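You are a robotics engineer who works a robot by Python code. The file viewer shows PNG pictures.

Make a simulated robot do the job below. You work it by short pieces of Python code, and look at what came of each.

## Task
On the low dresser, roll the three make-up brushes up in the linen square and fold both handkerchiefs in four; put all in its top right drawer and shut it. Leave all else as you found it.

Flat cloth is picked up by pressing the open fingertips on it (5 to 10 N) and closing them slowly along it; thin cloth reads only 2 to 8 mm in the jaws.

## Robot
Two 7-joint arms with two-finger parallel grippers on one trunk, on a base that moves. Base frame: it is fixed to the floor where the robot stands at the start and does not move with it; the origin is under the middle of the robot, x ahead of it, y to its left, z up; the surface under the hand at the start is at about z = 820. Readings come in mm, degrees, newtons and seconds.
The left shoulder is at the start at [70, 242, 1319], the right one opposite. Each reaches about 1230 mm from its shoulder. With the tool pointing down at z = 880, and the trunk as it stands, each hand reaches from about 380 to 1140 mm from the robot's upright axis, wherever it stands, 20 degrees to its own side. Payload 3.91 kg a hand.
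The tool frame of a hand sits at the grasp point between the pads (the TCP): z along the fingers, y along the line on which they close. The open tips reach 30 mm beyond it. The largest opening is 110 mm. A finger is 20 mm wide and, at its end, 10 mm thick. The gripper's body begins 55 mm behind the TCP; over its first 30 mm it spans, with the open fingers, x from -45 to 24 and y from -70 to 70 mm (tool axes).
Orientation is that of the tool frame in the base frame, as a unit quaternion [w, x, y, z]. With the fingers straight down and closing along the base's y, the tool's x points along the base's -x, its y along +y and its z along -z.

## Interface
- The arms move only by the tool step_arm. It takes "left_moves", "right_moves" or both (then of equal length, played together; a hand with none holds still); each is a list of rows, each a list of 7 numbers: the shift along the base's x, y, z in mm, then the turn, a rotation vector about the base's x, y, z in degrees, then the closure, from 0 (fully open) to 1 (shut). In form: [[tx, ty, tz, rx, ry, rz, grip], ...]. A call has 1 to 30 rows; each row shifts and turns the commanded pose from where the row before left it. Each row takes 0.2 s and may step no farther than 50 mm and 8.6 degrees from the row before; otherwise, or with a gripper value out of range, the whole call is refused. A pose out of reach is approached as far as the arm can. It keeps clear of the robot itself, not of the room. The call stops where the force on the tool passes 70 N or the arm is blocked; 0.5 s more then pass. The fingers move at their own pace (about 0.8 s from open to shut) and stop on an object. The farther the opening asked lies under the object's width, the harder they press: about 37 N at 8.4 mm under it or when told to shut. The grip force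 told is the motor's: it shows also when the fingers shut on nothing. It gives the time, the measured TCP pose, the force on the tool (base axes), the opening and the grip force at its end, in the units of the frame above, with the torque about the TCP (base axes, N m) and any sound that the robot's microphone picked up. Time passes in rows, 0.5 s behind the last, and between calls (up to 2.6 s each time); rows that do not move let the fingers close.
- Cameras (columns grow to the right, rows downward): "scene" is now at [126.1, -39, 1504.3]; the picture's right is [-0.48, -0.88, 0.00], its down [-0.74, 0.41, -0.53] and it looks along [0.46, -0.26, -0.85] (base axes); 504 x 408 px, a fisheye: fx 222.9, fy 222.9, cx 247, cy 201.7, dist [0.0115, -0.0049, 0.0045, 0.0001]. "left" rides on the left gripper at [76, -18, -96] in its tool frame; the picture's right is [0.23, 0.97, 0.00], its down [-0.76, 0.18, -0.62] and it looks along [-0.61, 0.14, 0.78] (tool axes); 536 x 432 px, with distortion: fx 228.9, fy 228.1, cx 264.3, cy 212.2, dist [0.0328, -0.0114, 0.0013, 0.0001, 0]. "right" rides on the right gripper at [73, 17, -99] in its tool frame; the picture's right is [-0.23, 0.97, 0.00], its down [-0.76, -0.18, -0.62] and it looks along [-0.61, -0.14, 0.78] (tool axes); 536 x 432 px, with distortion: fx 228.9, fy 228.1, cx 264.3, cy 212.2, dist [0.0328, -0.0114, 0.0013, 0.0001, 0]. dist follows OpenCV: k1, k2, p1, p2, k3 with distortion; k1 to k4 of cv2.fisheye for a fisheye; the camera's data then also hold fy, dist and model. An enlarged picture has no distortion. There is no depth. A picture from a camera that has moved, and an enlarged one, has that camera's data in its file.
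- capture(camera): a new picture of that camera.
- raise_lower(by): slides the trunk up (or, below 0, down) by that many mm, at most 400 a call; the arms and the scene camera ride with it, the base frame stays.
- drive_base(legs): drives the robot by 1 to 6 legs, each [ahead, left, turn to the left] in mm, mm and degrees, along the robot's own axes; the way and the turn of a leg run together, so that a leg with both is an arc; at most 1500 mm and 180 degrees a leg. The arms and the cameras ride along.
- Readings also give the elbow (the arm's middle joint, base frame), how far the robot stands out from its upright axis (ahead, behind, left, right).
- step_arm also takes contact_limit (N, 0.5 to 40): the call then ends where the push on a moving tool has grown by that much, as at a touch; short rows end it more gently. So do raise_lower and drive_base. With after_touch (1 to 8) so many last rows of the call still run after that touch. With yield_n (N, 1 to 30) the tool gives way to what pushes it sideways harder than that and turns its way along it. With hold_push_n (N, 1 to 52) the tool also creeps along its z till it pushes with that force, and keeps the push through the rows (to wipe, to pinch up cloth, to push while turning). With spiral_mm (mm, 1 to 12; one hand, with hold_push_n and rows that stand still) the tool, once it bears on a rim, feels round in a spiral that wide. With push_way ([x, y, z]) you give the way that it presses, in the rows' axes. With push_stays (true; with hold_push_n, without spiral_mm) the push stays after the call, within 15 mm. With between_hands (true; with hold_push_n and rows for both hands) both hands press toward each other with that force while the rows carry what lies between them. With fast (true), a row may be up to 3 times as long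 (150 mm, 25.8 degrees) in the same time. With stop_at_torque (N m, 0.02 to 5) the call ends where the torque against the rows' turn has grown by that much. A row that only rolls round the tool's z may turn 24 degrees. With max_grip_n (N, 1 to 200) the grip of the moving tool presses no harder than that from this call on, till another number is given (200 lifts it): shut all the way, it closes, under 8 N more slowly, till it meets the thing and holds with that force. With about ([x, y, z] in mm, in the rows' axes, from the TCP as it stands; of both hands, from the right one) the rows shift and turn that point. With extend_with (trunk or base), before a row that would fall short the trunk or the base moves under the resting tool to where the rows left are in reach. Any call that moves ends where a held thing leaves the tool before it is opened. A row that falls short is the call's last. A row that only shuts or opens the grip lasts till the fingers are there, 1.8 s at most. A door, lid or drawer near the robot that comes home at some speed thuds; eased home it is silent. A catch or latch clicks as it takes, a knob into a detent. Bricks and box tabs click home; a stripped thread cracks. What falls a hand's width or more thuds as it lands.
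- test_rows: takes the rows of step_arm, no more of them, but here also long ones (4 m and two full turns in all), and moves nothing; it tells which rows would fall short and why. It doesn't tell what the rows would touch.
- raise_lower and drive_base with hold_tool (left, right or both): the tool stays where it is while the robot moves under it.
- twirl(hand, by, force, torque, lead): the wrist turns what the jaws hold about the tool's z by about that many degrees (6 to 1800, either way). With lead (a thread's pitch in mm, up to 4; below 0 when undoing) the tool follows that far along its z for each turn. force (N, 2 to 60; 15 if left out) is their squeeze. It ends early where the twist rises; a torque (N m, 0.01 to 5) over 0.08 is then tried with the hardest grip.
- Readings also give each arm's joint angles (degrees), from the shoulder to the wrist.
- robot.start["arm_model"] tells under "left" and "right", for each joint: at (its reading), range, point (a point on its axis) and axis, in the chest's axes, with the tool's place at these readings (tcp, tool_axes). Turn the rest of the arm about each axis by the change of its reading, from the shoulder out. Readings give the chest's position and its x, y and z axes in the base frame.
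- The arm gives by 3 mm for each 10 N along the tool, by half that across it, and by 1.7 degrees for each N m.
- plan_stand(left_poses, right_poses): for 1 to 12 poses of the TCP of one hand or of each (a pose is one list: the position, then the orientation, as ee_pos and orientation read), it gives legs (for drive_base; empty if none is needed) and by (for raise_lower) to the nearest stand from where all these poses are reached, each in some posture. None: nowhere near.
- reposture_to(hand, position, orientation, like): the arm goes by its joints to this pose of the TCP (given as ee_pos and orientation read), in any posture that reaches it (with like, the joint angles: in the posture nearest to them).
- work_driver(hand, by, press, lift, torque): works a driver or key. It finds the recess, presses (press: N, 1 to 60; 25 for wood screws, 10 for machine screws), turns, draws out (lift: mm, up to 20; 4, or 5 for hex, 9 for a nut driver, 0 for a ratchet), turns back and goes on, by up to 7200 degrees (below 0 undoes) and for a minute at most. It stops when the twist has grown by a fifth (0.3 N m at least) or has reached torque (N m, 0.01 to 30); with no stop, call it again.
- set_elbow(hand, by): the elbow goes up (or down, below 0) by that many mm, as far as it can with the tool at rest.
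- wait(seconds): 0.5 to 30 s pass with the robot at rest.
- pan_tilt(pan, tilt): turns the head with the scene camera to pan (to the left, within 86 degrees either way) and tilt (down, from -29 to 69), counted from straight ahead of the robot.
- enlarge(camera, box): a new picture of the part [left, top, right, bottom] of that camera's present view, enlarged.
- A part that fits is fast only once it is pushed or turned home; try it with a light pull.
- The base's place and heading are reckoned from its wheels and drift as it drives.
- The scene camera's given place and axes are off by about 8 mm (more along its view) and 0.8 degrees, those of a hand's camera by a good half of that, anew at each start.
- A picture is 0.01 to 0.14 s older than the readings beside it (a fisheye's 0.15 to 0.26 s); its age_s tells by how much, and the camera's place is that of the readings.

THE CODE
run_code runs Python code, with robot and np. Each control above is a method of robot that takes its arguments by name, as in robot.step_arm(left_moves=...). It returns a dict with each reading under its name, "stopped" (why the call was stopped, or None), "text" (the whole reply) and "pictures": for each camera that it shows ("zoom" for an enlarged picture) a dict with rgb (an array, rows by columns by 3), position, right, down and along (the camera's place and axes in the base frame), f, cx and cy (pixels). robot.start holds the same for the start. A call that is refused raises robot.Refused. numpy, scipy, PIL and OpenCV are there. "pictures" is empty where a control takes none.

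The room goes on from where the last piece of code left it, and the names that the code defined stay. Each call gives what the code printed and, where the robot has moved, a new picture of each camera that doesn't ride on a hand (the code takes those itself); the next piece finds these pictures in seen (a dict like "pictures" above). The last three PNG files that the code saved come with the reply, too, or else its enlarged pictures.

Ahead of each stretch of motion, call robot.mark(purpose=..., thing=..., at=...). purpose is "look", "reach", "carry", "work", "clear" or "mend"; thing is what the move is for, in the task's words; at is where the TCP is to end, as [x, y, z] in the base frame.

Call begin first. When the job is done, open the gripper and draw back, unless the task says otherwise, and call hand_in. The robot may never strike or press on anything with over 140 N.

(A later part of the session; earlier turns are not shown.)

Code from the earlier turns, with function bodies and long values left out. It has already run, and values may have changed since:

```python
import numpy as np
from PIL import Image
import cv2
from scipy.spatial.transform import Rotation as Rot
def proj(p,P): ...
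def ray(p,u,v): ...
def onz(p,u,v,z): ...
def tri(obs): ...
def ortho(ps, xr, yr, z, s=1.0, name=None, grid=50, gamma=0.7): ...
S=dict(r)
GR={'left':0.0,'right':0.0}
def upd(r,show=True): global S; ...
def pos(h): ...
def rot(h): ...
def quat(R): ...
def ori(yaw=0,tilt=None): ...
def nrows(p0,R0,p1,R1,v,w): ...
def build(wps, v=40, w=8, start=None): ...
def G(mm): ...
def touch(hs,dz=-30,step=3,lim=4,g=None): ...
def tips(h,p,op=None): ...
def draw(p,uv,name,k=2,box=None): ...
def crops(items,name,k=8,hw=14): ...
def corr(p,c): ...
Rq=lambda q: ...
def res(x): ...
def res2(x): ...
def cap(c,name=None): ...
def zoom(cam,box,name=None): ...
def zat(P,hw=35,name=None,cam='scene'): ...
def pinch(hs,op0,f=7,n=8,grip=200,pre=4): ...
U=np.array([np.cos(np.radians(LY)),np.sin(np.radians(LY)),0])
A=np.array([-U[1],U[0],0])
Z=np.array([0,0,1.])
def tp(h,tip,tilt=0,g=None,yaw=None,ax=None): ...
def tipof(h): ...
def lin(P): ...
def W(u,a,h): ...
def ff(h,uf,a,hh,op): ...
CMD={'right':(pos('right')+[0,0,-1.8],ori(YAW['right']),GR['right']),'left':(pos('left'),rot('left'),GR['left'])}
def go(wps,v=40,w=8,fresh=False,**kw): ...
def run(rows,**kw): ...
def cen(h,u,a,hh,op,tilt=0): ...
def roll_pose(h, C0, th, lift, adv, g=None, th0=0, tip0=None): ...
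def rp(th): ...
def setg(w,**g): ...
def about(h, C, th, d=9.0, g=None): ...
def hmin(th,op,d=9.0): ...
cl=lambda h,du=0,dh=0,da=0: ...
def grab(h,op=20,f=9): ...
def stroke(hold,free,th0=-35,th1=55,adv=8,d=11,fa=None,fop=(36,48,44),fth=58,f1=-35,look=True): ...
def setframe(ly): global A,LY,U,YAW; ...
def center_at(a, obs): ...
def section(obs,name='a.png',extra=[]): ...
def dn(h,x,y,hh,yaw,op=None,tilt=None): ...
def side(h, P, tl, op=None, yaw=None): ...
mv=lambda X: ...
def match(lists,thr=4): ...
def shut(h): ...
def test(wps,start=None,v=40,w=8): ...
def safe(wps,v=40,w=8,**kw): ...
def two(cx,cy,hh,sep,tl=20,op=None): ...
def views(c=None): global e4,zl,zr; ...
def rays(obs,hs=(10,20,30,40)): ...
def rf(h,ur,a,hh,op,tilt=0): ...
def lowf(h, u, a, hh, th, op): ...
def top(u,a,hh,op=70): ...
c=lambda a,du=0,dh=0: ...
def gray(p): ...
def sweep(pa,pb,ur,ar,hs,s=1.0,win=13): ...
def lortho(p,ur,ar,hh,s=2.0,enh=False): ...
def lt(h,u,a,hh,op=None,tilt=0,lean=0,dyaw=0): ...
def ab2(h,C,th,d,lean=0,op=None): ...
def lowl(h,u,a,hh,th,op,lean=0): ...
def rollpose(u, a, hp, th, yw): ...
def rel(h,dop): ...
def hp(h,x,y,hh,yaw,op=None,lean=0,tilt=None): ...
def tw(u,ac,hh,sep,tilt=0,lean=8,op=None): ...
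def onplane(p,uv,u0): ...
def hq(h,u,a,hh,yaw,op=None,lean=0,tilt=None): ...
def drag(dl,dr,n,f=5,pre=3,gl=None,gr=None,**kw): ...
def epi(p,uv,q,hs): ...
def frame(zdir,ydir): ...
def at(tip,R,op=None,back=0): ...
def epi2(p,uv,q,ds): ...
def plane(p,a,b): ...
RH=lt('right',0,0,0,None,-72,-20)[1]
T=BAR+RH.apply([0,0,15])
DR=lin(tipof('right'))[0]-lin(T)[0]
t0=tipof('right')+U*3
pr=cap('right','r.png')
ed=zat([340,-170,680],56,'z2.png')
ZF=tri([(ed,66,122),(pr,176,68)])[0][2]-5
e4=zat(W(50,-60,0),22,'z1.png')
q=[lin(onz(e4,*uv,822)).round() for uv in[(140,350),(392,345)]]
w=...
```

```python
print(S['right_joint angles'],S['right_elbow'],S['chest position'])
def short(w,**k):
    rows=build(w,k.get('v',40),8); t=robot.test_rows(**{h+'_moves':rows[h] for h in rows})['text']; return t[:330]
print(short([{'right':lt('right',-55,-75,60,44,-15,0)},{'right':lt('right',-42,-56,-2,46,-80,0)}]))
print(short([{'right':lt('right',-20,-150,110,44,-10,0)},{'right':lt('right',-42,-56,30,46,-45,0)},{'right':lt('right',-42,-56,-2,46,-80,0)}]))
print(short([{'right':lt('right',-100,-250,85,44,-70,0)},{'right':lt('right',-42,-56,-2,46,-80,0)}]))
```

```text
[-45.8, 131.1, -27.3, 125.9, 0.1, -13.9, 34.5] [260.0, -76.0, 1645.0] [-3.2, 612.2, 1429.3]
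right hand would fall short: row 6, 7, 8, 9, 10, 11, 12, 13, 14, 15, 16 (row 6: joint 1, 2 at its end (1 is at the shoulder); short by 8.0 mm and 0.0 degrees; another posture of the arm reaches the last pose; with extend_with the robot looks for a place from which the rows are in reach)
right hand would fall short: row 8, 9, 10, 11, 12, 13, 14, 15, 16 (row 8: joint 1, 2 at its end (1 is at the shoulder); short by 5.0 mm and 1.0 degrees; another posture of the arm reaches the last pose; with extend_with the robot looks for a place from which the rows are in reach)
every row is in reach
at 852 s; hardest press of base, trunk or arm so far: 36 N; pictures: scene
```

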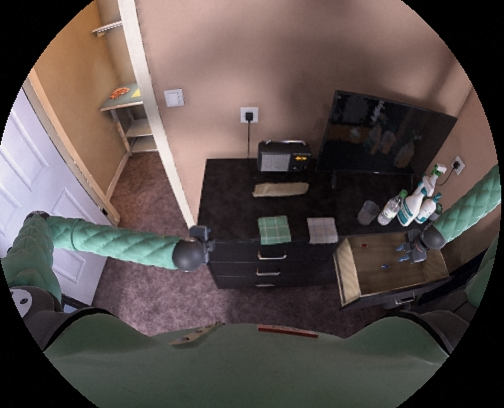

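```python
w=[{'right':lt('right',-100,-250,85,40,-68,0),'v':36},{'right':lt('right',-55,-85,24,44,-77,0),'v':36},{'right':lt('right',-42,-54,-2,46,-80,0),'v':16}]
r=safe(w,w=7); print(S['right_joint angles'],S['right_elbow']); e4=zat(W(50,-60,0),22,'z1.png'); zr=zoom('right',[190,40,370,260],'r.png')
```

```text
t 856.8 stopped: None
  left [480.5, 708.2, 971.2] [0.271, 0.699, 0.628, 0.209] F [-0.4, 0.3, -0.4] open 39.8 gf 0.1
  right [443.9, 252.6, 823.5] [0.432, -0.521, 0.566, -0.47] F [-0.8, 0.1, -1.1] open 44.9 gf 0.0
   ["right joints allow a turn about the tool's z of: [330.0, -200.0]", 'hardest press of base, trunk or arm so far: 36 N', 'stops so far: 6']
[-16.2, 51.6, -41.2, 115.6, -71.7, -48.2, 20.8] [-79.0, -33.0, 1081.0]
at 857 s; hardest press of base, trunk or arm so far: 36 N; pictures: scene, z1.png, r.png
```

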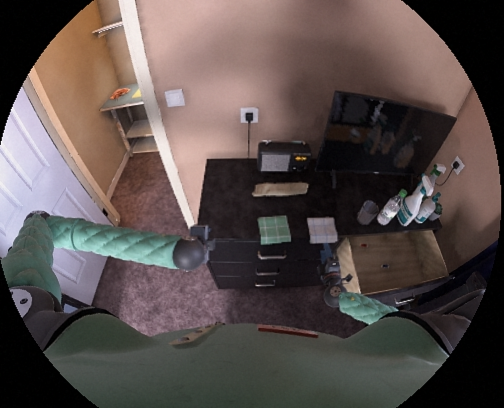

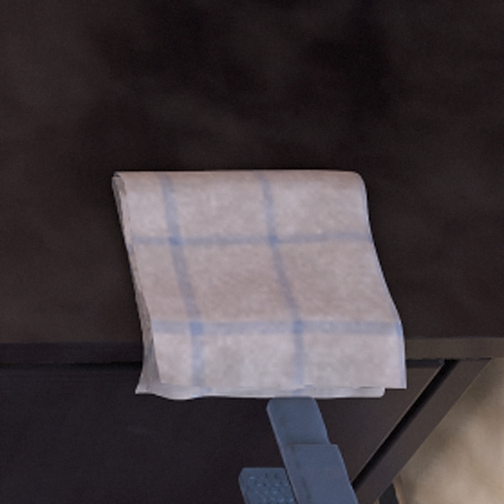

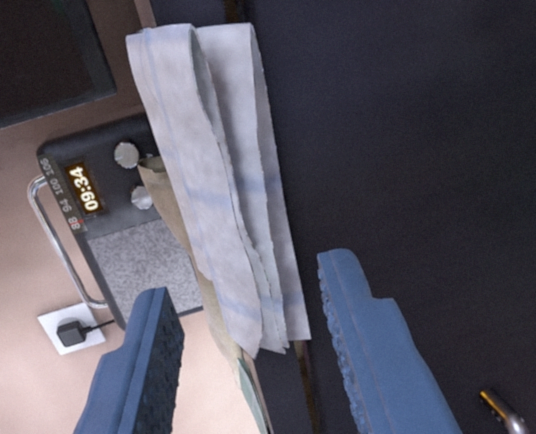

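```python
p=cap('scene','s.png')
pr=cap('right','r.png')
z=zat(W(0,-55,0),45,'z1.png')
print(lin(tipof('right')),S['head pan, tilt'],S['right_joint angles'],S['right_force'])
```

```text
[-50.6 -54.   -2. ] [-0.1, 52.1] [-16.2, 51.6, -41.2, 115.6, -71.7, -48.2, 20.8] [-0.8, 0.1, -1.1]
at 857 s; hardest press of base, trunk or arm so far: 36 N; pictures: s.png, r.png, z1.png
```

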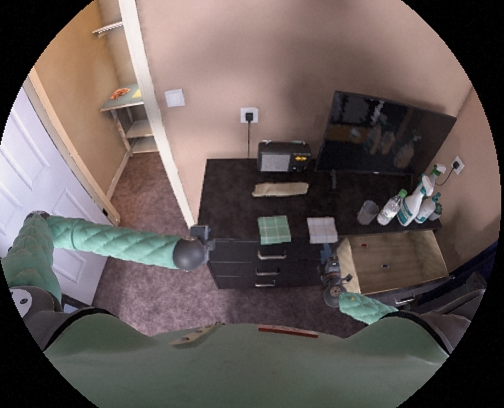

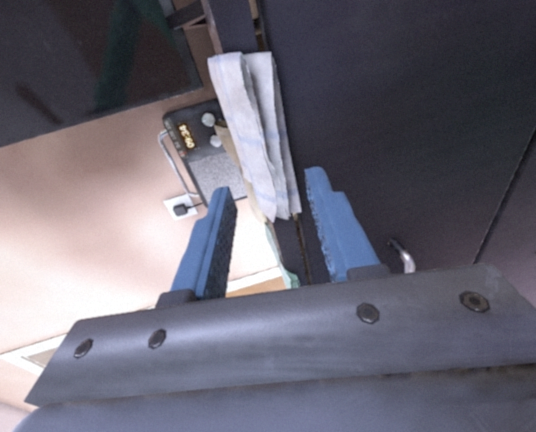

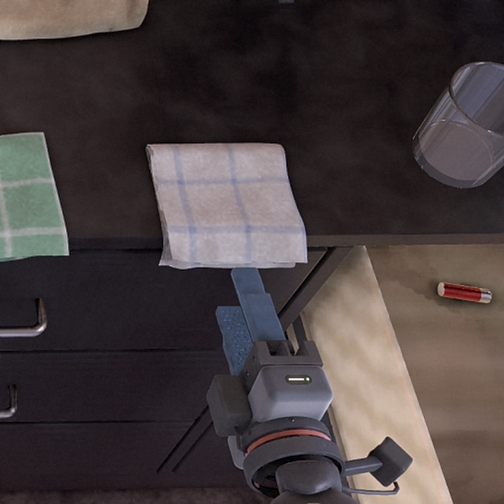

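```python
zr=zoom('right',[170,40,370,240],'r.png')
zs=zat(W(-10,-55,0),22,'z1.png')
print(lin(zr['position']), zr['rgb'].shape, zs['rgb'].shape)
```

```text
[-170.3 -128.7    3.9] (434, 536, 3) (504, 504, 3)
at 857 s; hardest press of base, trunk or arm so far: 36 N; pictures: r.png, z1.png
```

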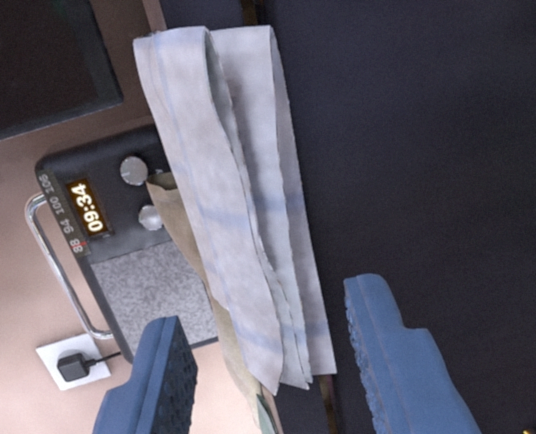

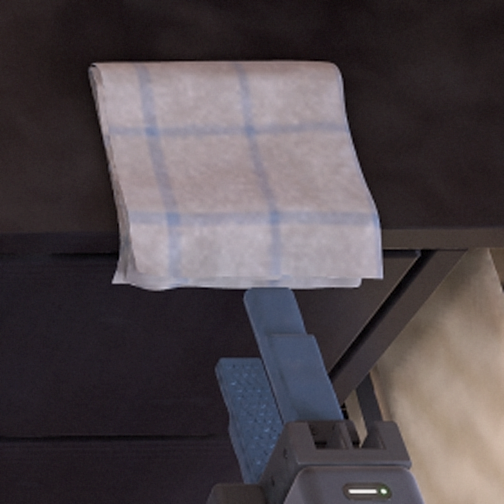

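```python
for a_,b_ in [((207,28),(383,277)),((272,26),(361,286)),((336,373),(112,283)),((277,396),(135,276)),((310,388),(140,290))]:
    X,e=tri([(zr,*a_),(zs,*b_)]); print(lin(X).round(1),np.round(e,1))
for uv in [(272,26),(285,100),(298,170),(307,230),(322,310),(336,373)]:
    print(uv,[onplane(zr,uv,u0).round(0) for u0 in (-5,-10,-15)])
R=rot('right'); 
for s in (-1,1): print(lin(tipof('right')+R.apply([0,s*22.5,0])))
print(S['right_opening'])
```

```text
[ -19.1 -122.3  -10.6] [0.1 0.1]
[ -15.3 -118.5  -27.6] [0.1 0.1]
[-12.5   1.8 -28.5] [0.4 0.4]
[-21.1  -2.1  -2.7] [0.5 0.5]
[-24.   -5.6 -14.6] [1.4 1.4]
(272, 26) [array([  -5., -118.,  -30.]), array([ -10., -118.,  -29.]), array([ -15., -119.,  -28.])]
(285, 100) [array([ -5., -99., -30.]), array([ -10., -100.,  -29.]), array([ -15., -101.,  -27.])]
(298, 170) [array([ -5., -78., -30.]), array([-10., -80., -29.]), array([-15., -81., -28.])]
(307, 230) [array([ -5., -58., -29.]), array([-10., -60., -28.]), array([-15., -62., -27.])]
(322, 310) [array([ -5., -24., -29.]), array([-10., -27., -28.]), array([-15., -30., -27.])]
(336, 373) [array([ -5.,   8., -30.]), array([-10.,   4., -29.]), array([-15.,   0., -28.])]
[-46.5 -54.   20.1]
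[-54.8 -54.  -24.1]
44.9
at 857 s; hardest press of base, trunk or arm so far: 36 N; pictures: none, as the robot has not moved
```

```python
w=[{'right':lt('right',-30,-57,-12,47,-91)},{'right':lt('right',-14,-57,-12,47,-91)}]
print(short(w))
robot.mark(purpose='reach',thing='white handkerchief',at=list(lt('right',-3,-57,-12,47,-91)[0]))
r=safe(w,v=15,w=5)
r=go([{'right':lt('right',-3,-57,-12,47,-91)}],v=4,contact_limit=2.5)
print(r['stopped'],lin(tipof('right')),S['right_force'],S['right_elbow'],S['right_joint angles'],S['right_opening'])
zr=zoom('right',[150,60,400,310],'r.png'); zs=zat(W(-10,-55,0),26,'z1.png')
```

```text
every row is in reach
t 858.3 stopped: None
  left [480.5, 708.2, 971.2] [0.272, 0.699, 0.628, 0.208] F [-0.4, 0.2, -0.3] open 39.8 gf 0.0
  right [471.5, 247.3, 807.4] [-0.479, 0.478, -0.52, 0.521] F [-0.4, 0.5, -1.6] open 44.9 gf 0.1
   ["right joints allow a turn about the tool's z of: [130.0, -200.0]", 'hardest press of base, trunk or arm so far: 36 N', 'stops so far: 6']
t 859.2 stopped: None
  left [480.5, 708.3, 971.2] [0.271, 0.699, 0.628, 0.208] F [-0.3, 0.4, -0.5] open 39.8 gf 0.0
  right [482.5, 246.4, 807.3] [-0.479, 0.478, -0.52, 0.521] F [-0.6, 0.4, -1.4] open 44.9 gf 0.1
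   ["right joints allow a turn about the tool's z of: [130.0, -200.0]", 'hardest press of base, trunk or arm so far: 36 N', 'stops so far: 6']
None [-11.2 -57.2 -12.6] [-0.6, 0.4, -1.4] [-58.0, -7.0, 1048.0] [-12.1, 47.4, -42.2, 107.0, -87.7, -50.0, 33.3] 44.9
at 859 s; hardest press of base, trunk or arm so far: 36 N; pictures: scene, r.png, z1.png
```

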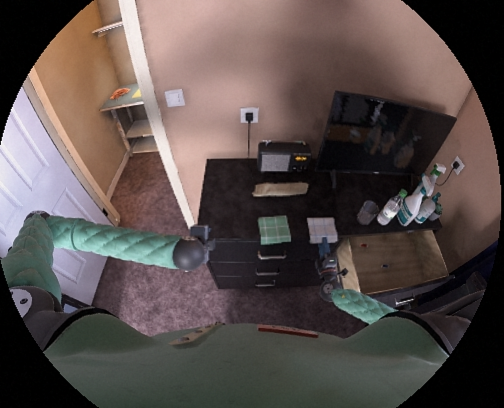

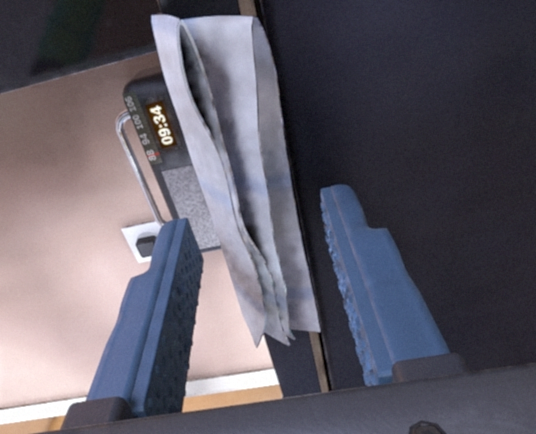

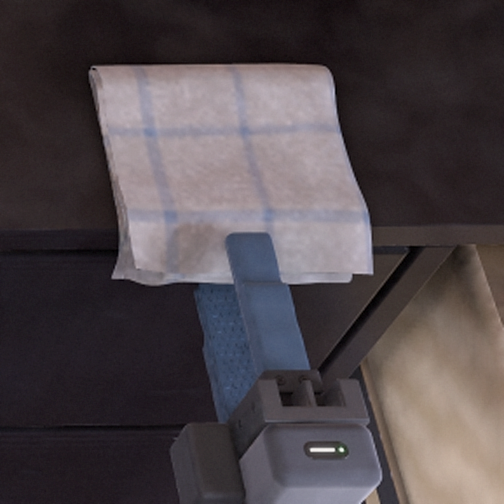

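```python
print(CMD['right'][0],pos('right'),lt('right',-3,-57,-12,47,-91)[0], lin(W(-3,-57,-12)))
r=go([{'right':lt('right',-3,-57,-12,47,-91)}],v=3,contact_limit=2.5,fresh=True)
print(r['stopped'],lin(tipof('right')),S['right_force'])
zr=zoom('right',[150,60,400,310],'r.png'); zs=zat(W(-10,-55,0),26,'z1.png')
```

```text
[490.6 245.8 807.5] [482.5 246.4 807.3] [490.6 245.8 807.5] [ -3. -57. -12.]
t 860.1 stopped: None
  left [480.5, 708.3, 971.2] [0.271, 0.699, 0.628, 0.209] F [-0.3, 0.3, -0.4] open 39.8 gf 0.0
  right [490.2, 245.5, 808.1] [-0.485, 0.476, -0.513, 0.523] F [-0.8, 0.3, -1.7] open 44.9 gf 0.1
   ["right joints allow a turn about the tool's z of: [130.0, -200.0]", 'hardest press of base, trunk or arm so far: 36 N', 'stops so far: 6']
None [ -3.4 -57.2 -11.3] [-0.8, 0.3, -1.7]
at 860 s; hardest press of base, trunk or arm so far: 36 N; pictures: scene, r.png, z1.png
```

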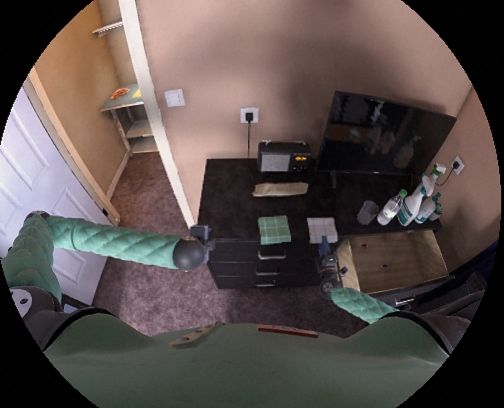

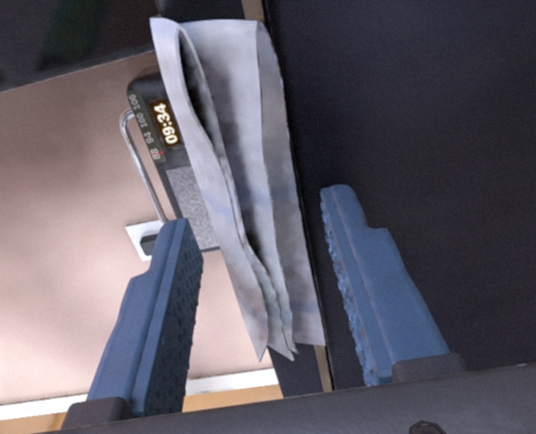

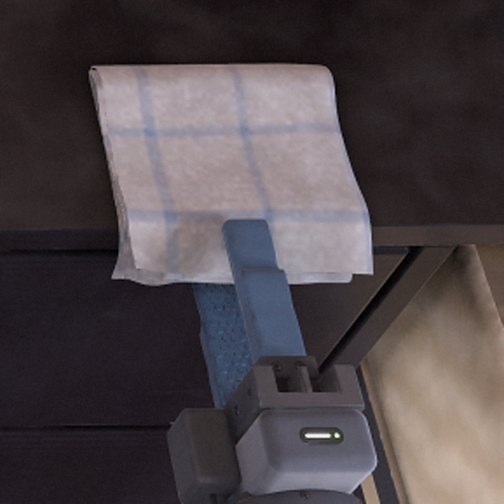

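```python
robot.mark(purpose='reach',thing='white handkerchief',at=list(lt('right',-7,-57,14,45,-91)[0]))
r=go([{'right':lt('right',-3,-57,-5,None,-91),'n':2},{'right':lt('right',-8,-57,3,None,-91),'n':2},{'right':lt('right',-9,-57,9,None,-91),'n':2},{'right':lt('right',-7,-57,14,None,-91),'n':2}],v=5)
print(r['stopped'],lin(tipof('right')),S['right_force'])
zr=zoom('right',[170,70,430,330],'r.png'); zs=zat(W(-10,-55,0),26,'z1.png')
```

```text
t 862.2 stopped: None
  left [480.5, 708.2, 971.2] [0.271, 0.699, 0.628, 0.208] F [-0.2, 0.3, -0.5] open 39.8 gf 0.1
  right [486.6, 246.3, 833.6] [-0.485, 0.477, -0.513, 0.524] F [-0.5, 0.2, -1.7] open 44.9 gf 0.1
   ["right joints allow a turn about the tool's z of: [140.0, -200.0]", 'hardest press of base, trunk or arm so far: 36 N', 'stops so far: 6']
None [ -7.1 -56.7  14.2] [-0.5, 0.2, -1.7]
at 862 s; hardest press of base, trunk or arm so far: 36 N; pictures: scene, r.png, z1.png
```

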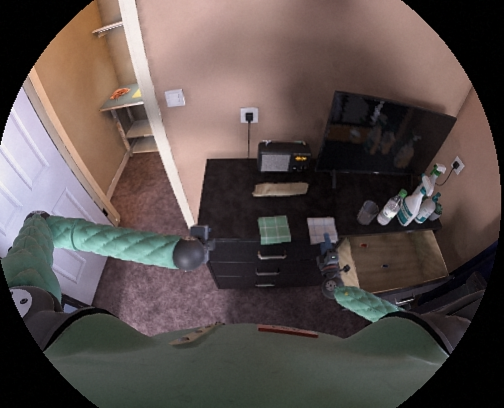

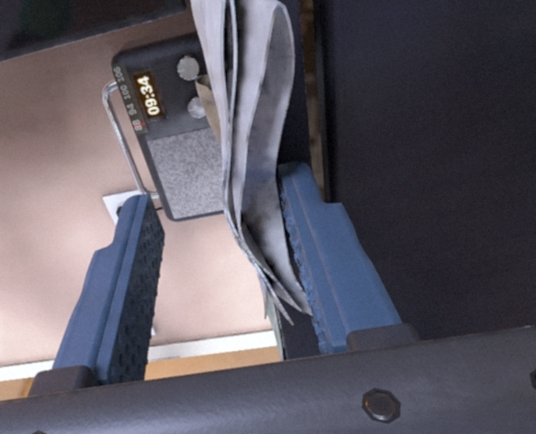

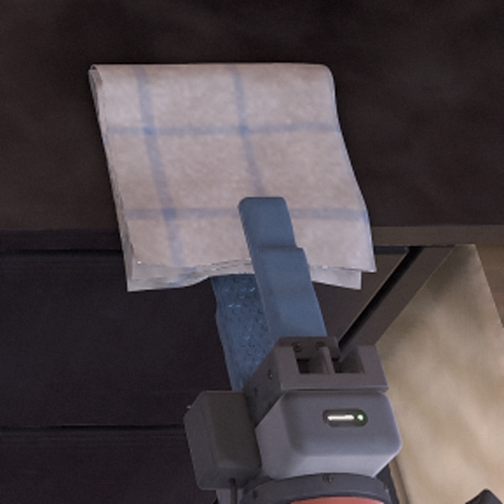

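```python
r=go([{'right':lt('right',-3.5,-57,9,22,-91),'n':3},{'right':lt('right',-3.5,-57,3,0,-91),'n':3},{'right':(None,None,1),'n':2}],v=5,max_grip_n=200)
print(r['stopped'],lin(tipof('right')),S['right_force'],S['right_opening'],S['right_gripper_force'])
zr=zoom('right',[170,70,430,330],'r.png'); zs=zat(W(-10,-55,0),26,'z1.png')
```

```text
t 863.9 stopped: None
  left [480.4, 708.2, 971.2] [0.271, 0.699, 0.628, 0.209] F [-0.4, 0.4, -0.4] open 39.8 gf 0.1
  right [489.7, 245.7, 823.3] [-0.486, 0.475, -0.514, 0.523] F [-0.7, -0.2, -1.1] open 10.5 gf 36.9
   ["right joints allow a turn about the tool's z of: [140.0, -200.0]", 'hardest press of base, trunk or arm so far: 36 N', 'stops so far: 6']
None [ -3.9 -57.1   3.9] [-0.7, -0.2, -1.1] 10.5 36.9
at 864 s; hardest press of base, trunk or arm so far: 36 N; pictures: scene, r.png, z1.png
```

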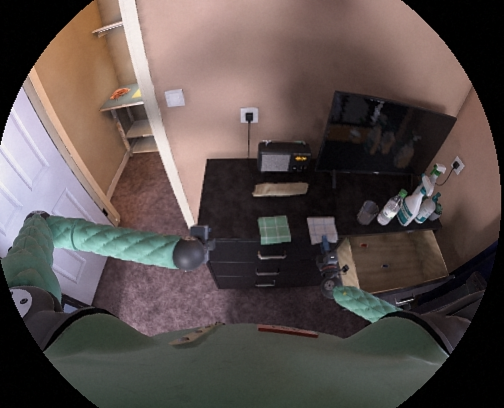

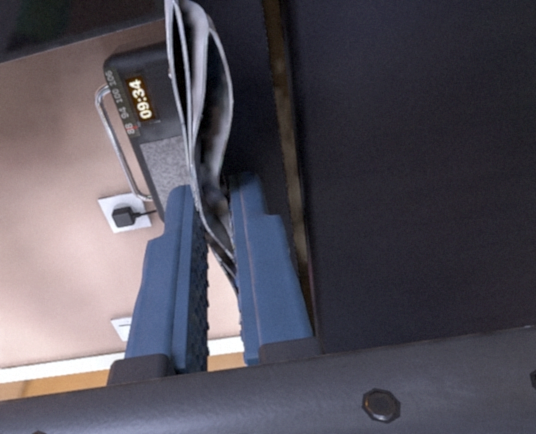

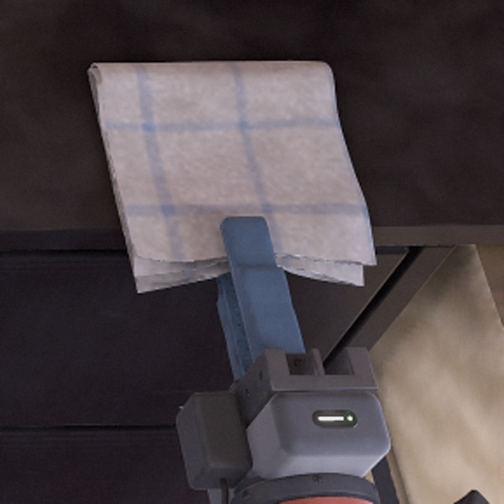

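```python
def dpz(u,a,h,t,op=None,cam=-1,fw=0):
    # t>0: fingers point left (body toward right); cam=-1: camera toward the robot; fw: body leans forward
    z=-Z*np.cos(np.radians(t))+A*np.sin(np.radians(t)); x=U*cam; y=np.cross(z,x)
    R=Rot.from_rotvec(np.radians(A*fw))*frame(z,y)
    return at(W(u,a,h),R,op)
am=robot.start['arm_model']['right']
print(am if not isinstance(am,dict) else {k:v for k,v in am.items()})
print(S['chest position'],S['chest axes'])
for nm,w in [('right-tilt',[dpz(-90,-260,40,20),dpz(-90,-260,-120,40),dpz(-90,-335,-228,45)]),('left-tilt',[dpz(-90,-300,40,-20),dpz(-90,-660,-120,-40),dpz(-90,-590,-228,-45)]),('right-tilt cam away',[dpz(-150,-260,40,20,cam=1),dpz(-150,-260,-120,40,cam=1),dpz(-150,-335,-228,45,cam=1)])]:
    ws=[{'right':lt('right',-30,-57,120,None,-60)}]+[{'right':x} for x in w]
    rows=build(ws,1e4,90); print(nm,robot.test_rows(right_moves=rows['right'])['text'][:600])
zd=zat(W(-100,-480,-150),75,'z1.png')
Image.fromarray(lortho(zd,(-300,160),(-820,-160),-238,s=1.3)).save('o.png')
```

```text
{'at': [-7.77, 43.84, -15.25, 135.09, 40.57, -106.43, 40.61], 'range': [[-66.0, 170.0], [-23.0, 147.0], [-147.0, 147.0], [2.0, 144.0], [-164.0, 164.0], [-115.0, 115.0], [-172.0, 172.0]], 'point': [[60.6, -153.4, 1.5], [60.6, -240.0, 1.6], [45.6, -352.6, -114.2], [45.2, -608.3, -395.9], [183.1, -521.7, -376.2], [429.0, -309.5, -277.5], [429.8, -309.7, -332.5]], 'axis': [[0.0, -1.0, 0.0019], [-0.9917, 0.0003, 0.1282], [-0.0925, -0.6939, -0.7141], [0.3465, -0.6947, 0.6303], [0.7245, 0.625, 0.2907], [0.6507, -0.7592, 0.0105], [0.0131, -0.0027, -0.9999]], 'slides': [False, False, False, False, False, False, False], 'tcp': [431.5, -310.0, -467.5], 'tool_axes': [[-0.9999, 0.0001, -0.0131], [0.0001, 1.0, -0.0027], [0.0131, -0.0027, -0.9999]]}
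[-5.6, 613.8, 1429.4] [[0.9951, -0.0986, -0.0048], [0.0986, 0.9951, 0.0005], [0.0047, -0.0009, 1.0]]
right-tilt every row is in reach
left-tilt every row is in reach
right-tilt cam away every row is in reach
at 864 s; hardest press of base, trunk or arm so far: 36 N; pictures: scene, z1.png, o.png
```

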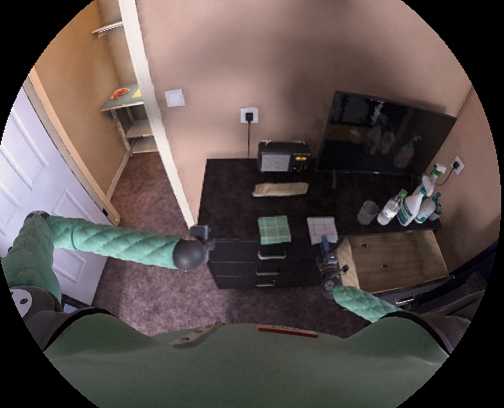

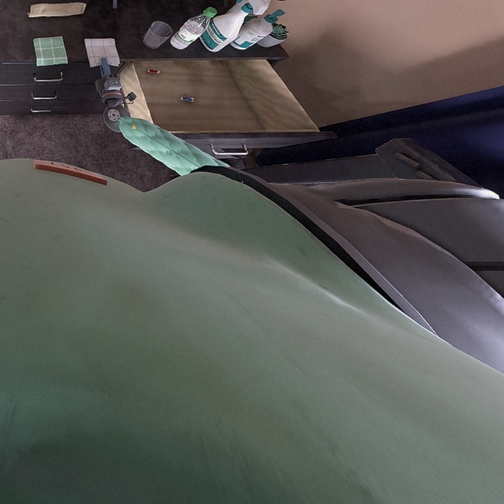

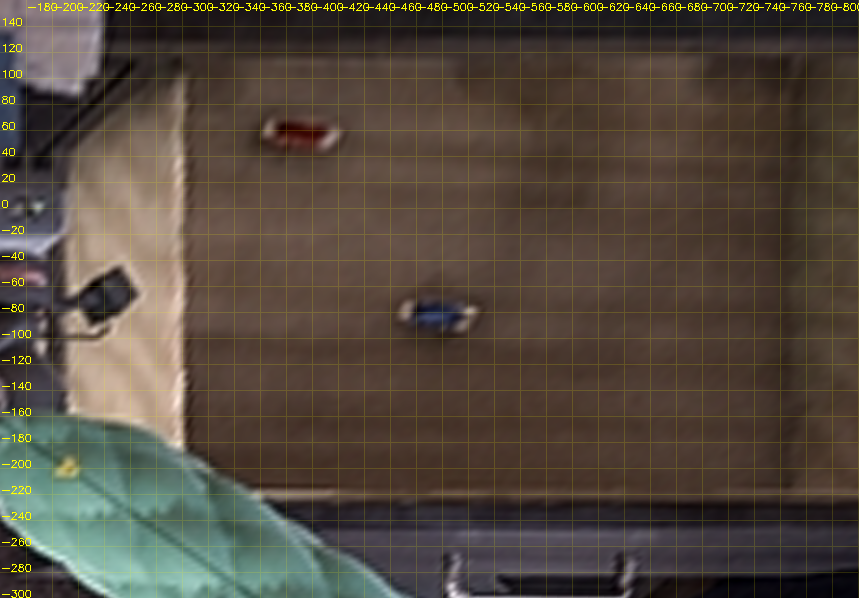

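```python
w=[{'right':lt('right',-12,-57,55,None,-78),'v':15},{'right':lt('right',-45,-75,115,None,-55),'v':20},{'right':lt('right',-100,-260,110,None,-35,-15,-25),'v':35}]
print(short(w)); 
R=w[-1]['right'][1]; print(R.as_matrix().round(2))
w2=w+[{'right':dpz(-95,-640,70,-28),'v':35}]
print(short(w2)); print(w2[-1]['right'][1].as_matrix().round(2), np.degrees((w2[-1]['right'][1]*R.inv()).as_rotvec()))
def fk(q,h='right'):
    am=robot.start['arm_model'][h]; pts=[np.array(p,float) for p in am['point']]+[np.array(am['tcp'],float)]; ax=[np.array(a,float) for a in am['axis']]
    Rt=Rot.from_matrix(np.array(am['tool_axes']).T)
    for i in range(7):
        Ri=Rot.from_rotvec(ax[i]/np.linalg.norm(ax[i])*np.radians(q[i]-am['at'][i]))
        for j in range(i+1,8): pts[j]=pts[i]+Ri.apply(pts[j]-pts[i])
        for j in range(i+1,7): ax[j]=Ri.apply(ax[j])
        Rt=Ri*Rt
    C=np.array(S['chest axes']).T; c=np.array(S['chest position'])
    return [c+C@p for p in pts],Rot.from_matrix(C)*Rt,[C@a for a in ax]
P_,R_,ax_=fk(S['right_joint angles']); print(P_[3],S['right_elbow'],P_[7],pos('right'),np.degrees((R_*rot('right').inv()).magnitude()))
def sim(wps,q=None):
    q=np.array(S['right_joint angles'] if q is None else q,float); rg=np.array(robot.start['arm_model']['right']['range'])
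    P,R,ax=fk(q); p=P[7].copy(); out=[]
    for x in wps:
        pt,Rt,_=x['right']; p0=p.copy(); R0=R; dr=(Rt*R0.inv()).as_rotvec()
        for k in np.linspace(0,1,16)[1:]:
            pk=p0+(pt-p0)*k; Rk=Rot.from_rotvec(dr*k)*R0
            for it in range(3):
                P,Rc,ax=fk(q); J=np.array([np.r_[np.cross(ax[i],P[7]-P[i])/300,ax[i]] for i in range(7)]).T
                e=np.r_[(pk-P[7])/300,(Rk*Rc.inv()).as_rotvec()]; q=np.clip(q+np.degrees(np.linalg.pinv(J)@e),rg[:,0],rg[:,1])
        p=pt.copy(); R=Rt; P,_,_=fk(q); print(q.round(0),'elbow',lin(P[3]).round(0),'wrist',lin(P[5]).round(0),'clear',clr(P).round(0))
    return q
def clr(P):
    e,wr=lin(P[3]),lin(P[5]); best=1e9
    for k in np.linspace(0,1,60):
        x=wr+(e-wr)*k; d=np.linalg.norm([max(-282-x[0],0,x[0]+257),max(-800-x[1],0,x[1]+180),max(x[2]+22,0)]); best=min(best,d)
    return np.array(best)
q=sim(w2+[{'right':dpz(-80,-670,-130,-35)},{'right':dpz(-80,-590,-228,-42)}])
```

```text
every row is in reach
[[-0.6 -0.7  0.4]
 [-0.8  0.5 -0.3]
 [-0.  -0.5 -0.8]]
every row is in reach
[[-1.   0.1 -0. ]
 [ 0.1  0.9 -0.5]
 [ 0.  -0.5 -0.9]] [  2.6   2.7 -61.1]
[ -57.2   -9.5 1052.6] [-56.0, -11.0, 1052.0] [484.8 248.  828.1] [489.7 245.7 823.3] 0.3473075706230098
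[-12.  54. -39. 120. -59. -47.  12.] elbow [-553. -394.  277.] wrist [-227.  -57.  101.] clear 166.0
[ -6.  68. -42. 134. -17. -55.  -8.] elbow [-506. -464.  386.] wrist [-225.  -75.  241.] clear 284.0
[-10.  89. -36. 132.  18. -57.  10.] elbow [-487. -511.  577.] wrist [-202. -208.  298.] clear 325.0
[ -6.  89. -33.  92.  53. -57.  22.] elbow [-484. -511.  578.] wrist [ -95. -537.  264.] clear 329.0
[  4.  64. -36.  68.  31. -56.  17.] elbow [-463. -448.  358.] wrist [ -80. -544.   50.] clear 167.0
[  6.  53. -40.  63.  13. -59.  28.] elbow [-445. -391.  274.] wrist [ -80. -443.  -64.] clear 89.0
at 864 s; hardest press of base, trunk or arm so far: 36 N; pictures: scene
```

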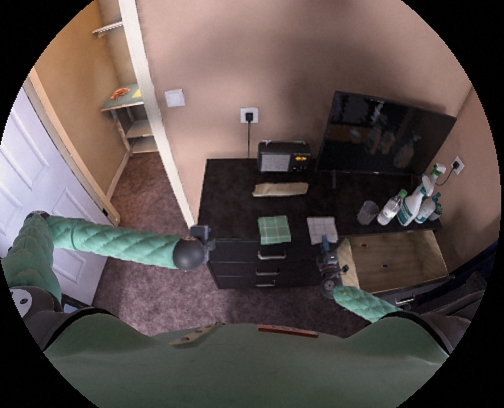

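```python
robot.mark(purpose='carry',thing='white handkerchief',at=list(w2[-1]['right'][0]))
r=safe(w2,w=6)
print(lin(tipof('right')),S['right_opening'],lin(S['right_elbow']),S['right_joint angles'])
pr=cap('right','r.png'); zs=zat(tipof('right')-[0,0,60],40,'z1.png')
```

```text
t 869.7 stopped: None
  left [480.4, 708.1, 971.3] [0.271, 0.699, 0.628, 0.209] F [-0.3, 0.3, -0.3] open 39.8 gf 0.0
  right [384.6, -315.7, 916.2] [-0.009, 0.037, 0.969, -0.243] F [-0.3, -1.1, 0.0] open 3.5 gf 11.1
   ["right joints allow a turn about the tool's z of: [360.0, -190.0]", 'hardest press of base, trunk or arm so far: 36 N', 'stops so far: 6']
[ -94.6 -639.2   69.7] 3.5 [-480.2 -513.3  596. ] [-7.1, 91.1, -33.6, 93.6, 53.4, -55.8, 24.5]
at 870 s; hardest press of base, trunk or arm so far: 36 N; pictures: scene, r.png, z1.png
```

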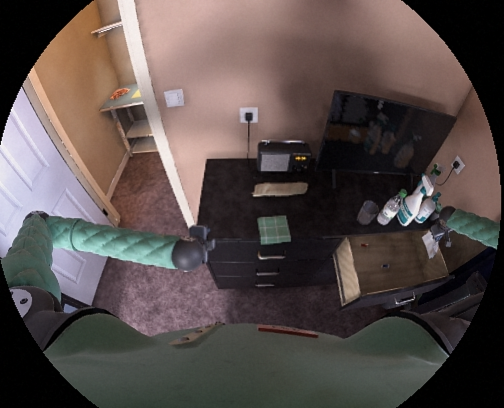

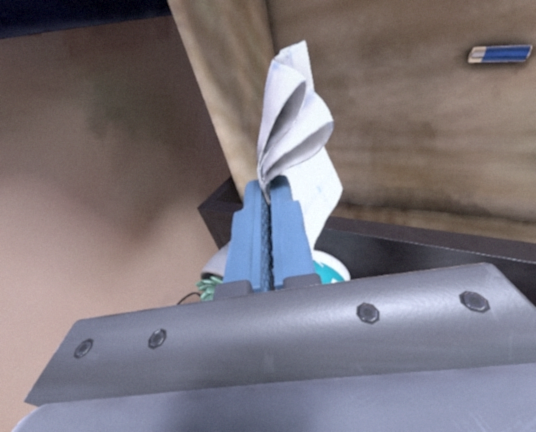

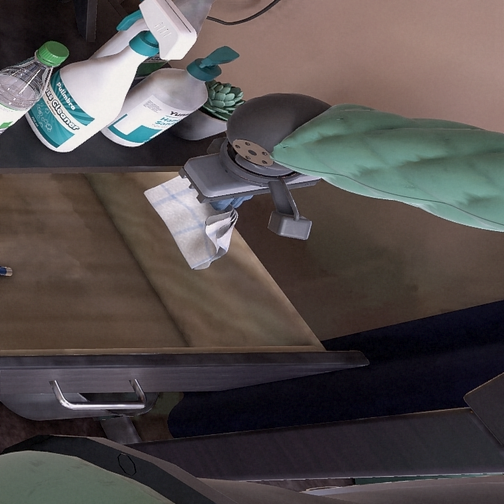

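```python
print(GR,S['right_gripper_force'])
zr=zoom('right',[200,30,390,260],'r.png'); zs=zat(tipof('right')-[0,0,45],14,'z1.png')
zb=zoom('right',[440,10,536,100],'b.png'); zsb=zat(W(-85,-495,-232),10)
print(zb['rgb'].shape,zsb['rgb'].shape)
Image.fromarray(np.hstack([cv2.resize(zb['rgb'],(int(zb['rgb'].shape[1]),zb['rgb'].shape[0]))[:432], zsb['rgb'][:432]])).save('b.png')
```

```text
{'left': 0.6363636363636364, 'right': 1.0} 11.1
(434, 536, 3) (504, 504, 3)
at 871 s; hardest press of base, trunk or arm so far: 36 N; pictures: r.png, z1.png, b.png
```

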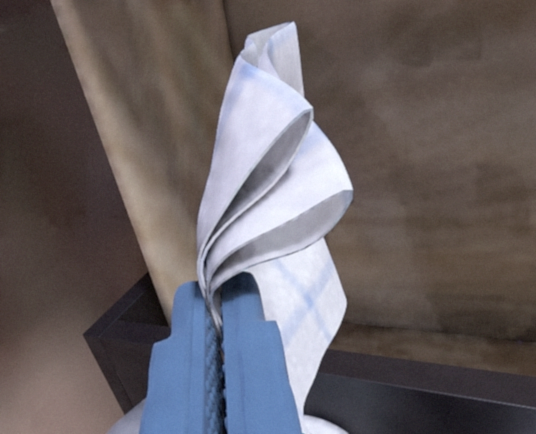

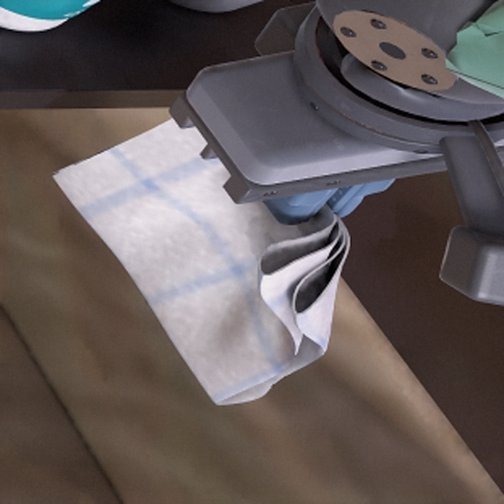

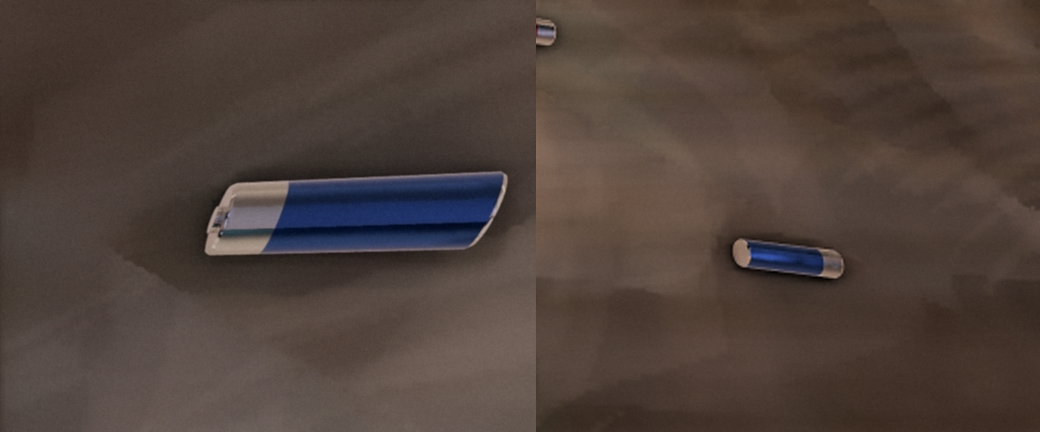

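```python
for nm,a_,b_ in [('near corner low',(352,192),(262,260)),('near corner up',(312,113),(298,315)),('near bottom',(293,22),(220,403)),('far bottom',(346,305),(53,174)),('near bottom2',(245,45),(325,350))]:
    X,e=tri([(zr,*a_),(zs,*b_)]); print(nm,lin(X).round(0),np.round(e,1))
for a_,b_ in [((490,210),(741-536,252)),((213,220),(842-536,265))]:
    X,e=tri([(zb,*a_),(zsb,*b_)]); print('battery',lin(X).round(0),np.round(e,1))
print(lin(tipof('right')))
pr=cap('right'); Image.fromarray(lortho(pr,(-260,160),(-820,-400),-238,s=1.5)).save('o.png')
```

```text
near corner low [-123. -596.   67.] [2.5 2.5]
near corner up [-142. -607.   58.] [0.7 0.7]
near bottom [-153. -642.  -32.] [0.1 0.1]
far bottom [ -35. -621.  -17.] [3. 3.]
near bottom2 [-154. -628.   40.] [1.7 1.7]
battery [ -80. -470. -234.] [0.5 0.5]
battery [ -88. -521. -233.] [1. 1.]
[ -94.6 -639.2   69.7]
at 871 s; hardest press of base, trunk or arm so far: 36 N; pictures: o.png
```

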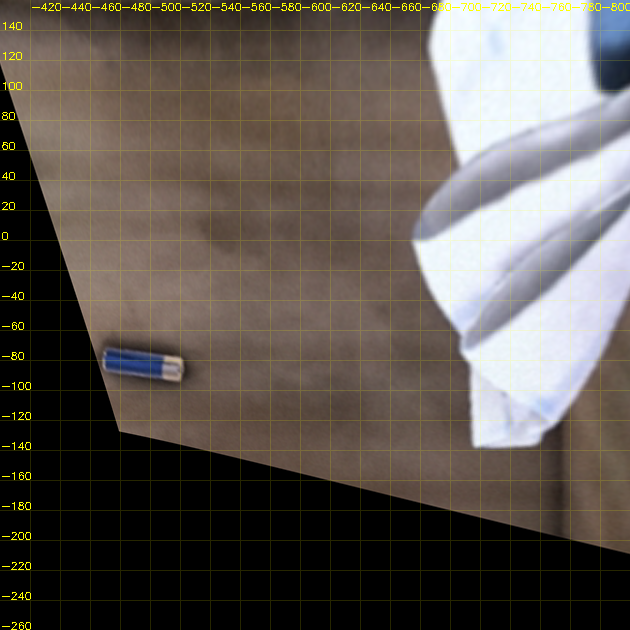

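```python
w=[{'right':dpz(-90,-712,-60,-33),'v':25},{'right':dpz(-90,-722,-130,-35),'v':16},{'right':dpz(-90,-705,-155,-37),'v':9},{'right':dpz(-90,-670,-178,-41),'v':10},{'right':dpz(-90,-630,-198,-45),'v':10},{'right':dpz(-90,-608,-207,-47),'v':8}]
q=sim(w)
robot.mark(purpose='carry',thing='white handkerchief',at=list(w[-1]['right'][0]))
r=safe(w,w=6)
print(lin(tipof('right')),S['right_opening'],lin(S['right_elbow']),S['right_joint angles'],clr(fk(S['right_joint angles'])[0]))
pr=cap('right','r.png'); zs=zat(W(-90,-640,-200),22,'z1.png')
```

```text
[  1.  72. -34.  72.  40. -55.  14.] elbow [-477. -482.  423.] wrist [ -90. -592.  125.] clear 218.0
[  5.  64. -35.  62.  33. -52.  12.] elbow [-458. -452.  358.] wrist [ -90. -596.   50.] clear 163.0
[  5.  62. -36.  61.  28. -52.  16.] elbow [-454. -440.  337.] wrist [ -90. -573.   21.] clear 142.0
[  5.  59. -38.  63.  20. -55.  23.] elbow [-455. -427.  316.] wrist [ -90. -526.  -12.] clear 119.0
[  4.  57. -39.  65.  12. -60.  29.] elbow [-455. -413.  295.] wrist [ -90. -474.  -42.] clear 98.0
[  4.  55. -40.  66.   9. -62.  32.] elbow [-455. -404.  283.] wrist [ -90. -447.  -57.] clear 88.0
t 877.4 stopped: None
  left [480.3, 707.7, 971.3] [0.271, 0.699, 0.628, 0.209] F [-0.3, 0.2, -0.4] open 39.8 gf 0.0
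  right [393.3, -276.3, 632.8] [-0.017, 0.037, 0.916, -0.399] F [-0.6, -1.2, 0.4] open 3.5 gf 10.4
   ["right joints allow a turn about the tool's z of: [360.0, -230.0]", 'hardest press of base, trunk or arm so far: 36 N', 'stops so far: 6']
[ -89.2 -607.1 -207.6] 3.5 [-459.7 -404.3  285. ] [3.2, 55.2, -38.2, 66.8, 7.9, -63.1, 31.9] 88.75407145009298
at 878 s; hardest press of base, trunk or arm so far: 36 N; pictures: scene, r.png, z1.png
```

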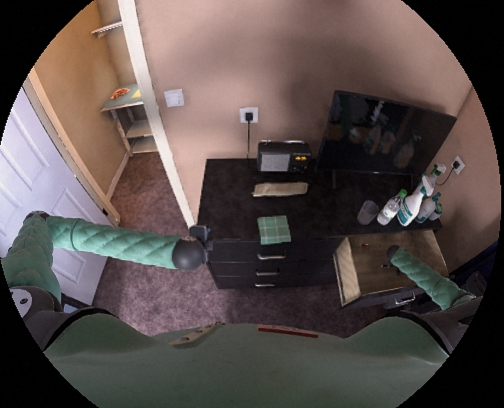

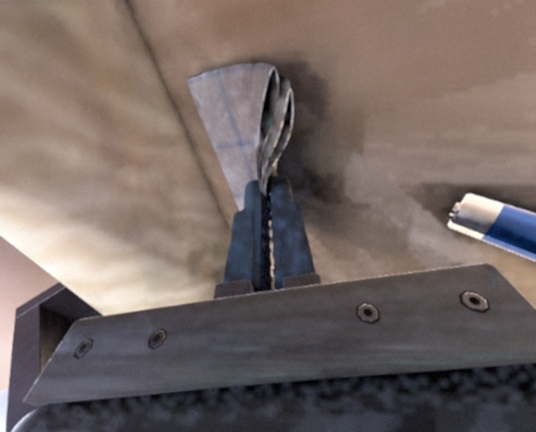

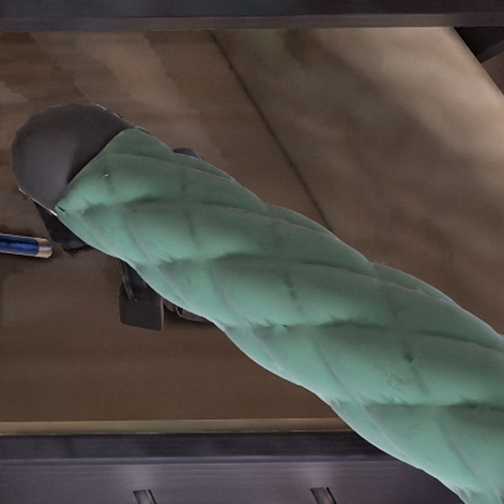

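```python
r=go([{'right':dpz(-90,-604,-227,-48)}],v=5,contact_limit=3)
print(r['stopped'],lin(tipof('right')),S['right_force'],clr(fk(S['right_joint angles'])[0]))
zr=zoom('right',[140,20,400,280],'r.png')
```

```text
t 879.4 stopped: None
  left [480.4, 707.7, 971.3] [0.271, 0.699, 0.628, 0.208] F [-0.2, 0.1, -0.4] open 39.8 gf 0.0
  right [393.3, -272.1, 612.3] [-0.019, 0.036, 0.913, -0.406] F [-0.1, -1.0, 0.4] open 3.5 gf 11.4
   ["right joints allow a turn about the tool's z of: [360.0, -230.0]", 'hardest press of base, trunk or arm so far: 36 N', 'stops so far: 6']
None [ -89.6 -603.2 -227.8] [-0.1, -1.0, 0.4] 74.34797140746795
at 879 s; hardest press of base, trunk or arm so far: 36 N; pictures: scene, r.png
```

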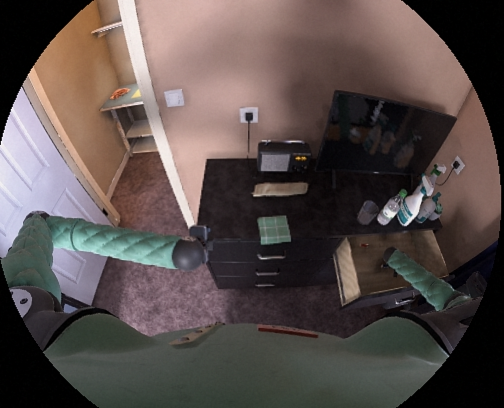

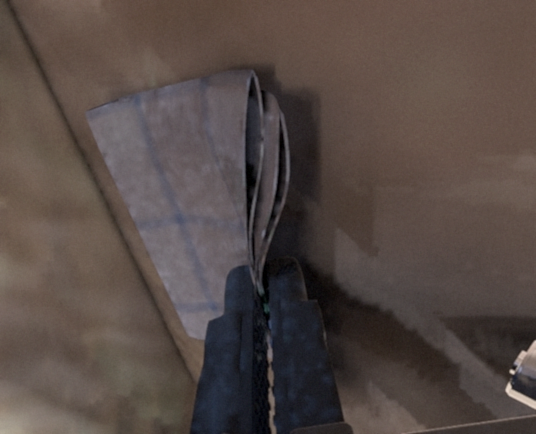

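```python
w=[{'right':dpz(-90,-602,-223,-48,24),'n':3},{'right':dpz(-90,-580,-214,-47,24),'v':7},{'right':dpz(-90,-560,-195,-45,24),'v':12},{'right':dpz(-92,-555,-110,-33,30),'v':25}]
robot.mark(purpose='clear',thing='white handkerchief',at=list(w[-1]['right'][0]))
r=safe(w,w=6)
pr=cap('right','r.png'); zs=zat(W(-90,-650,-235),16,'z1.png')
Image.fromarray(lortho(pr,(-220,40),(-800,-450),-236,s=2,enh=True)).save('o.png')
```

```text
t 882.7 stopped: None
  left [480.5, 707.7, 971.3] [0.271, 0.699, 0.628, 0.209] F [-0.4, 0.1, -0.5] open 39.8 gf 0.0
  right [395.2, -228.0, 734.4] [-0.01, 0.036, 0.958, -0.285] F [-0.1, -1.0, 0.1] open 29.6 gf 0.0
   ["right joints allow a turn about the tool's z of: [350.0, -210.0]", 'hardest press of base, trunk or arm so far: 36 N', 'stops so far: 6']
at 883 s; hardest press of base, trunk or arm so far: 36 N; pictures: scene, r.png, z1.png, o.png
```

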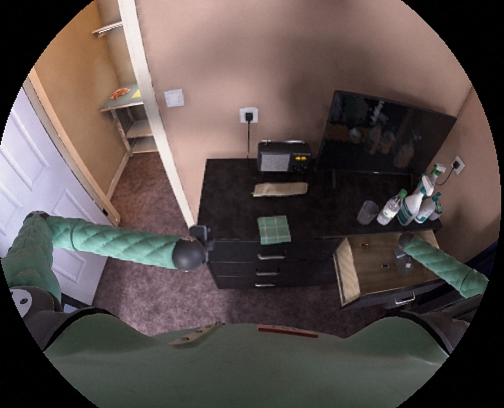

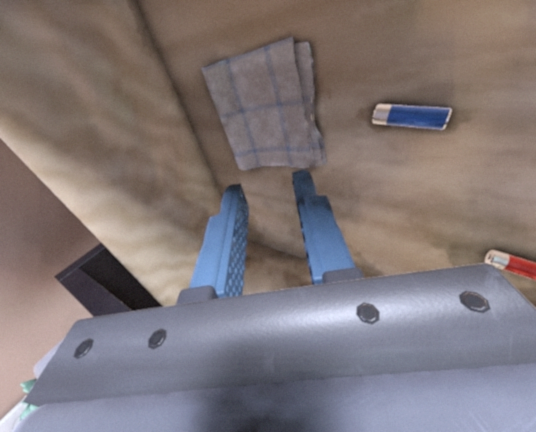

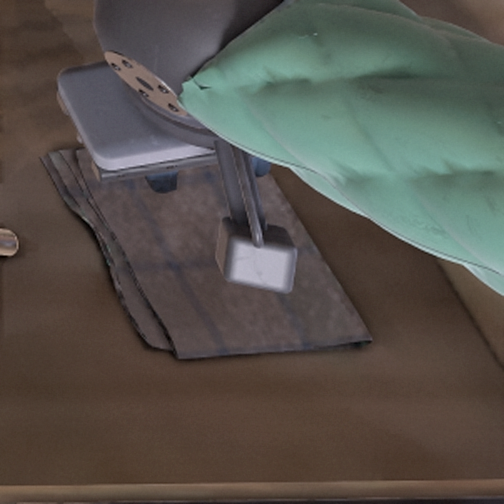

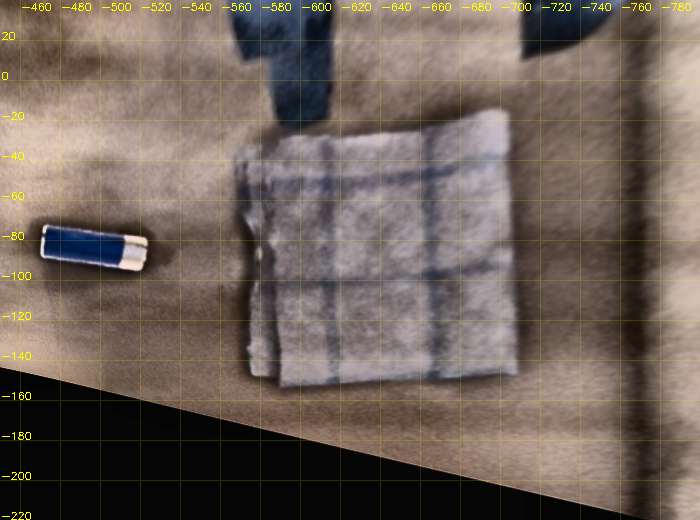

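```python
zg=zat(W(30,150,0),26,'z1.png')
Image.fromarray(lortho(zg,(-60,140),(50,250),0,s=2.5)).save('o.png')
w=[{'right':dpz(-105,-500,30,-25,35),'v':35},{'right':lt('right',-100,-240,70,45,-42,-12,-25),'v':40},{'right':lt('right',-70,20,25,45,-72,0,0),'v':40},{'right':lt('right',-52,150,-10,45,-91),'v':25}]
print(short(w)); q=sim(w)
```

```text
every row is in reach
[-11.  84. -28. 104.  46. -66.  33.] elbow [-493. -509.  529.] wrist [-105. -407.  229.] clear 294.0
[-16.  84. -35. 130.   2. -54.  18.] elbow [-503. -508.  526.] wrist [-230. -199.  243.] clear 266.0
[-12.  50. -48. 123. -56. -54.   4.] elbow [-558. -368.  243.] wrist [-279.   20.   93.] clear 196.0
[ -8.  33. -54. 108. -88. -57.  17.] elbow [-547. -239.  140.] wrist [-272.  150.  -14.] clear 204.0
at 883 s; hardest press of base, trunk or arm so far: 36 N; pictures: scene, z1.png, o.png
```

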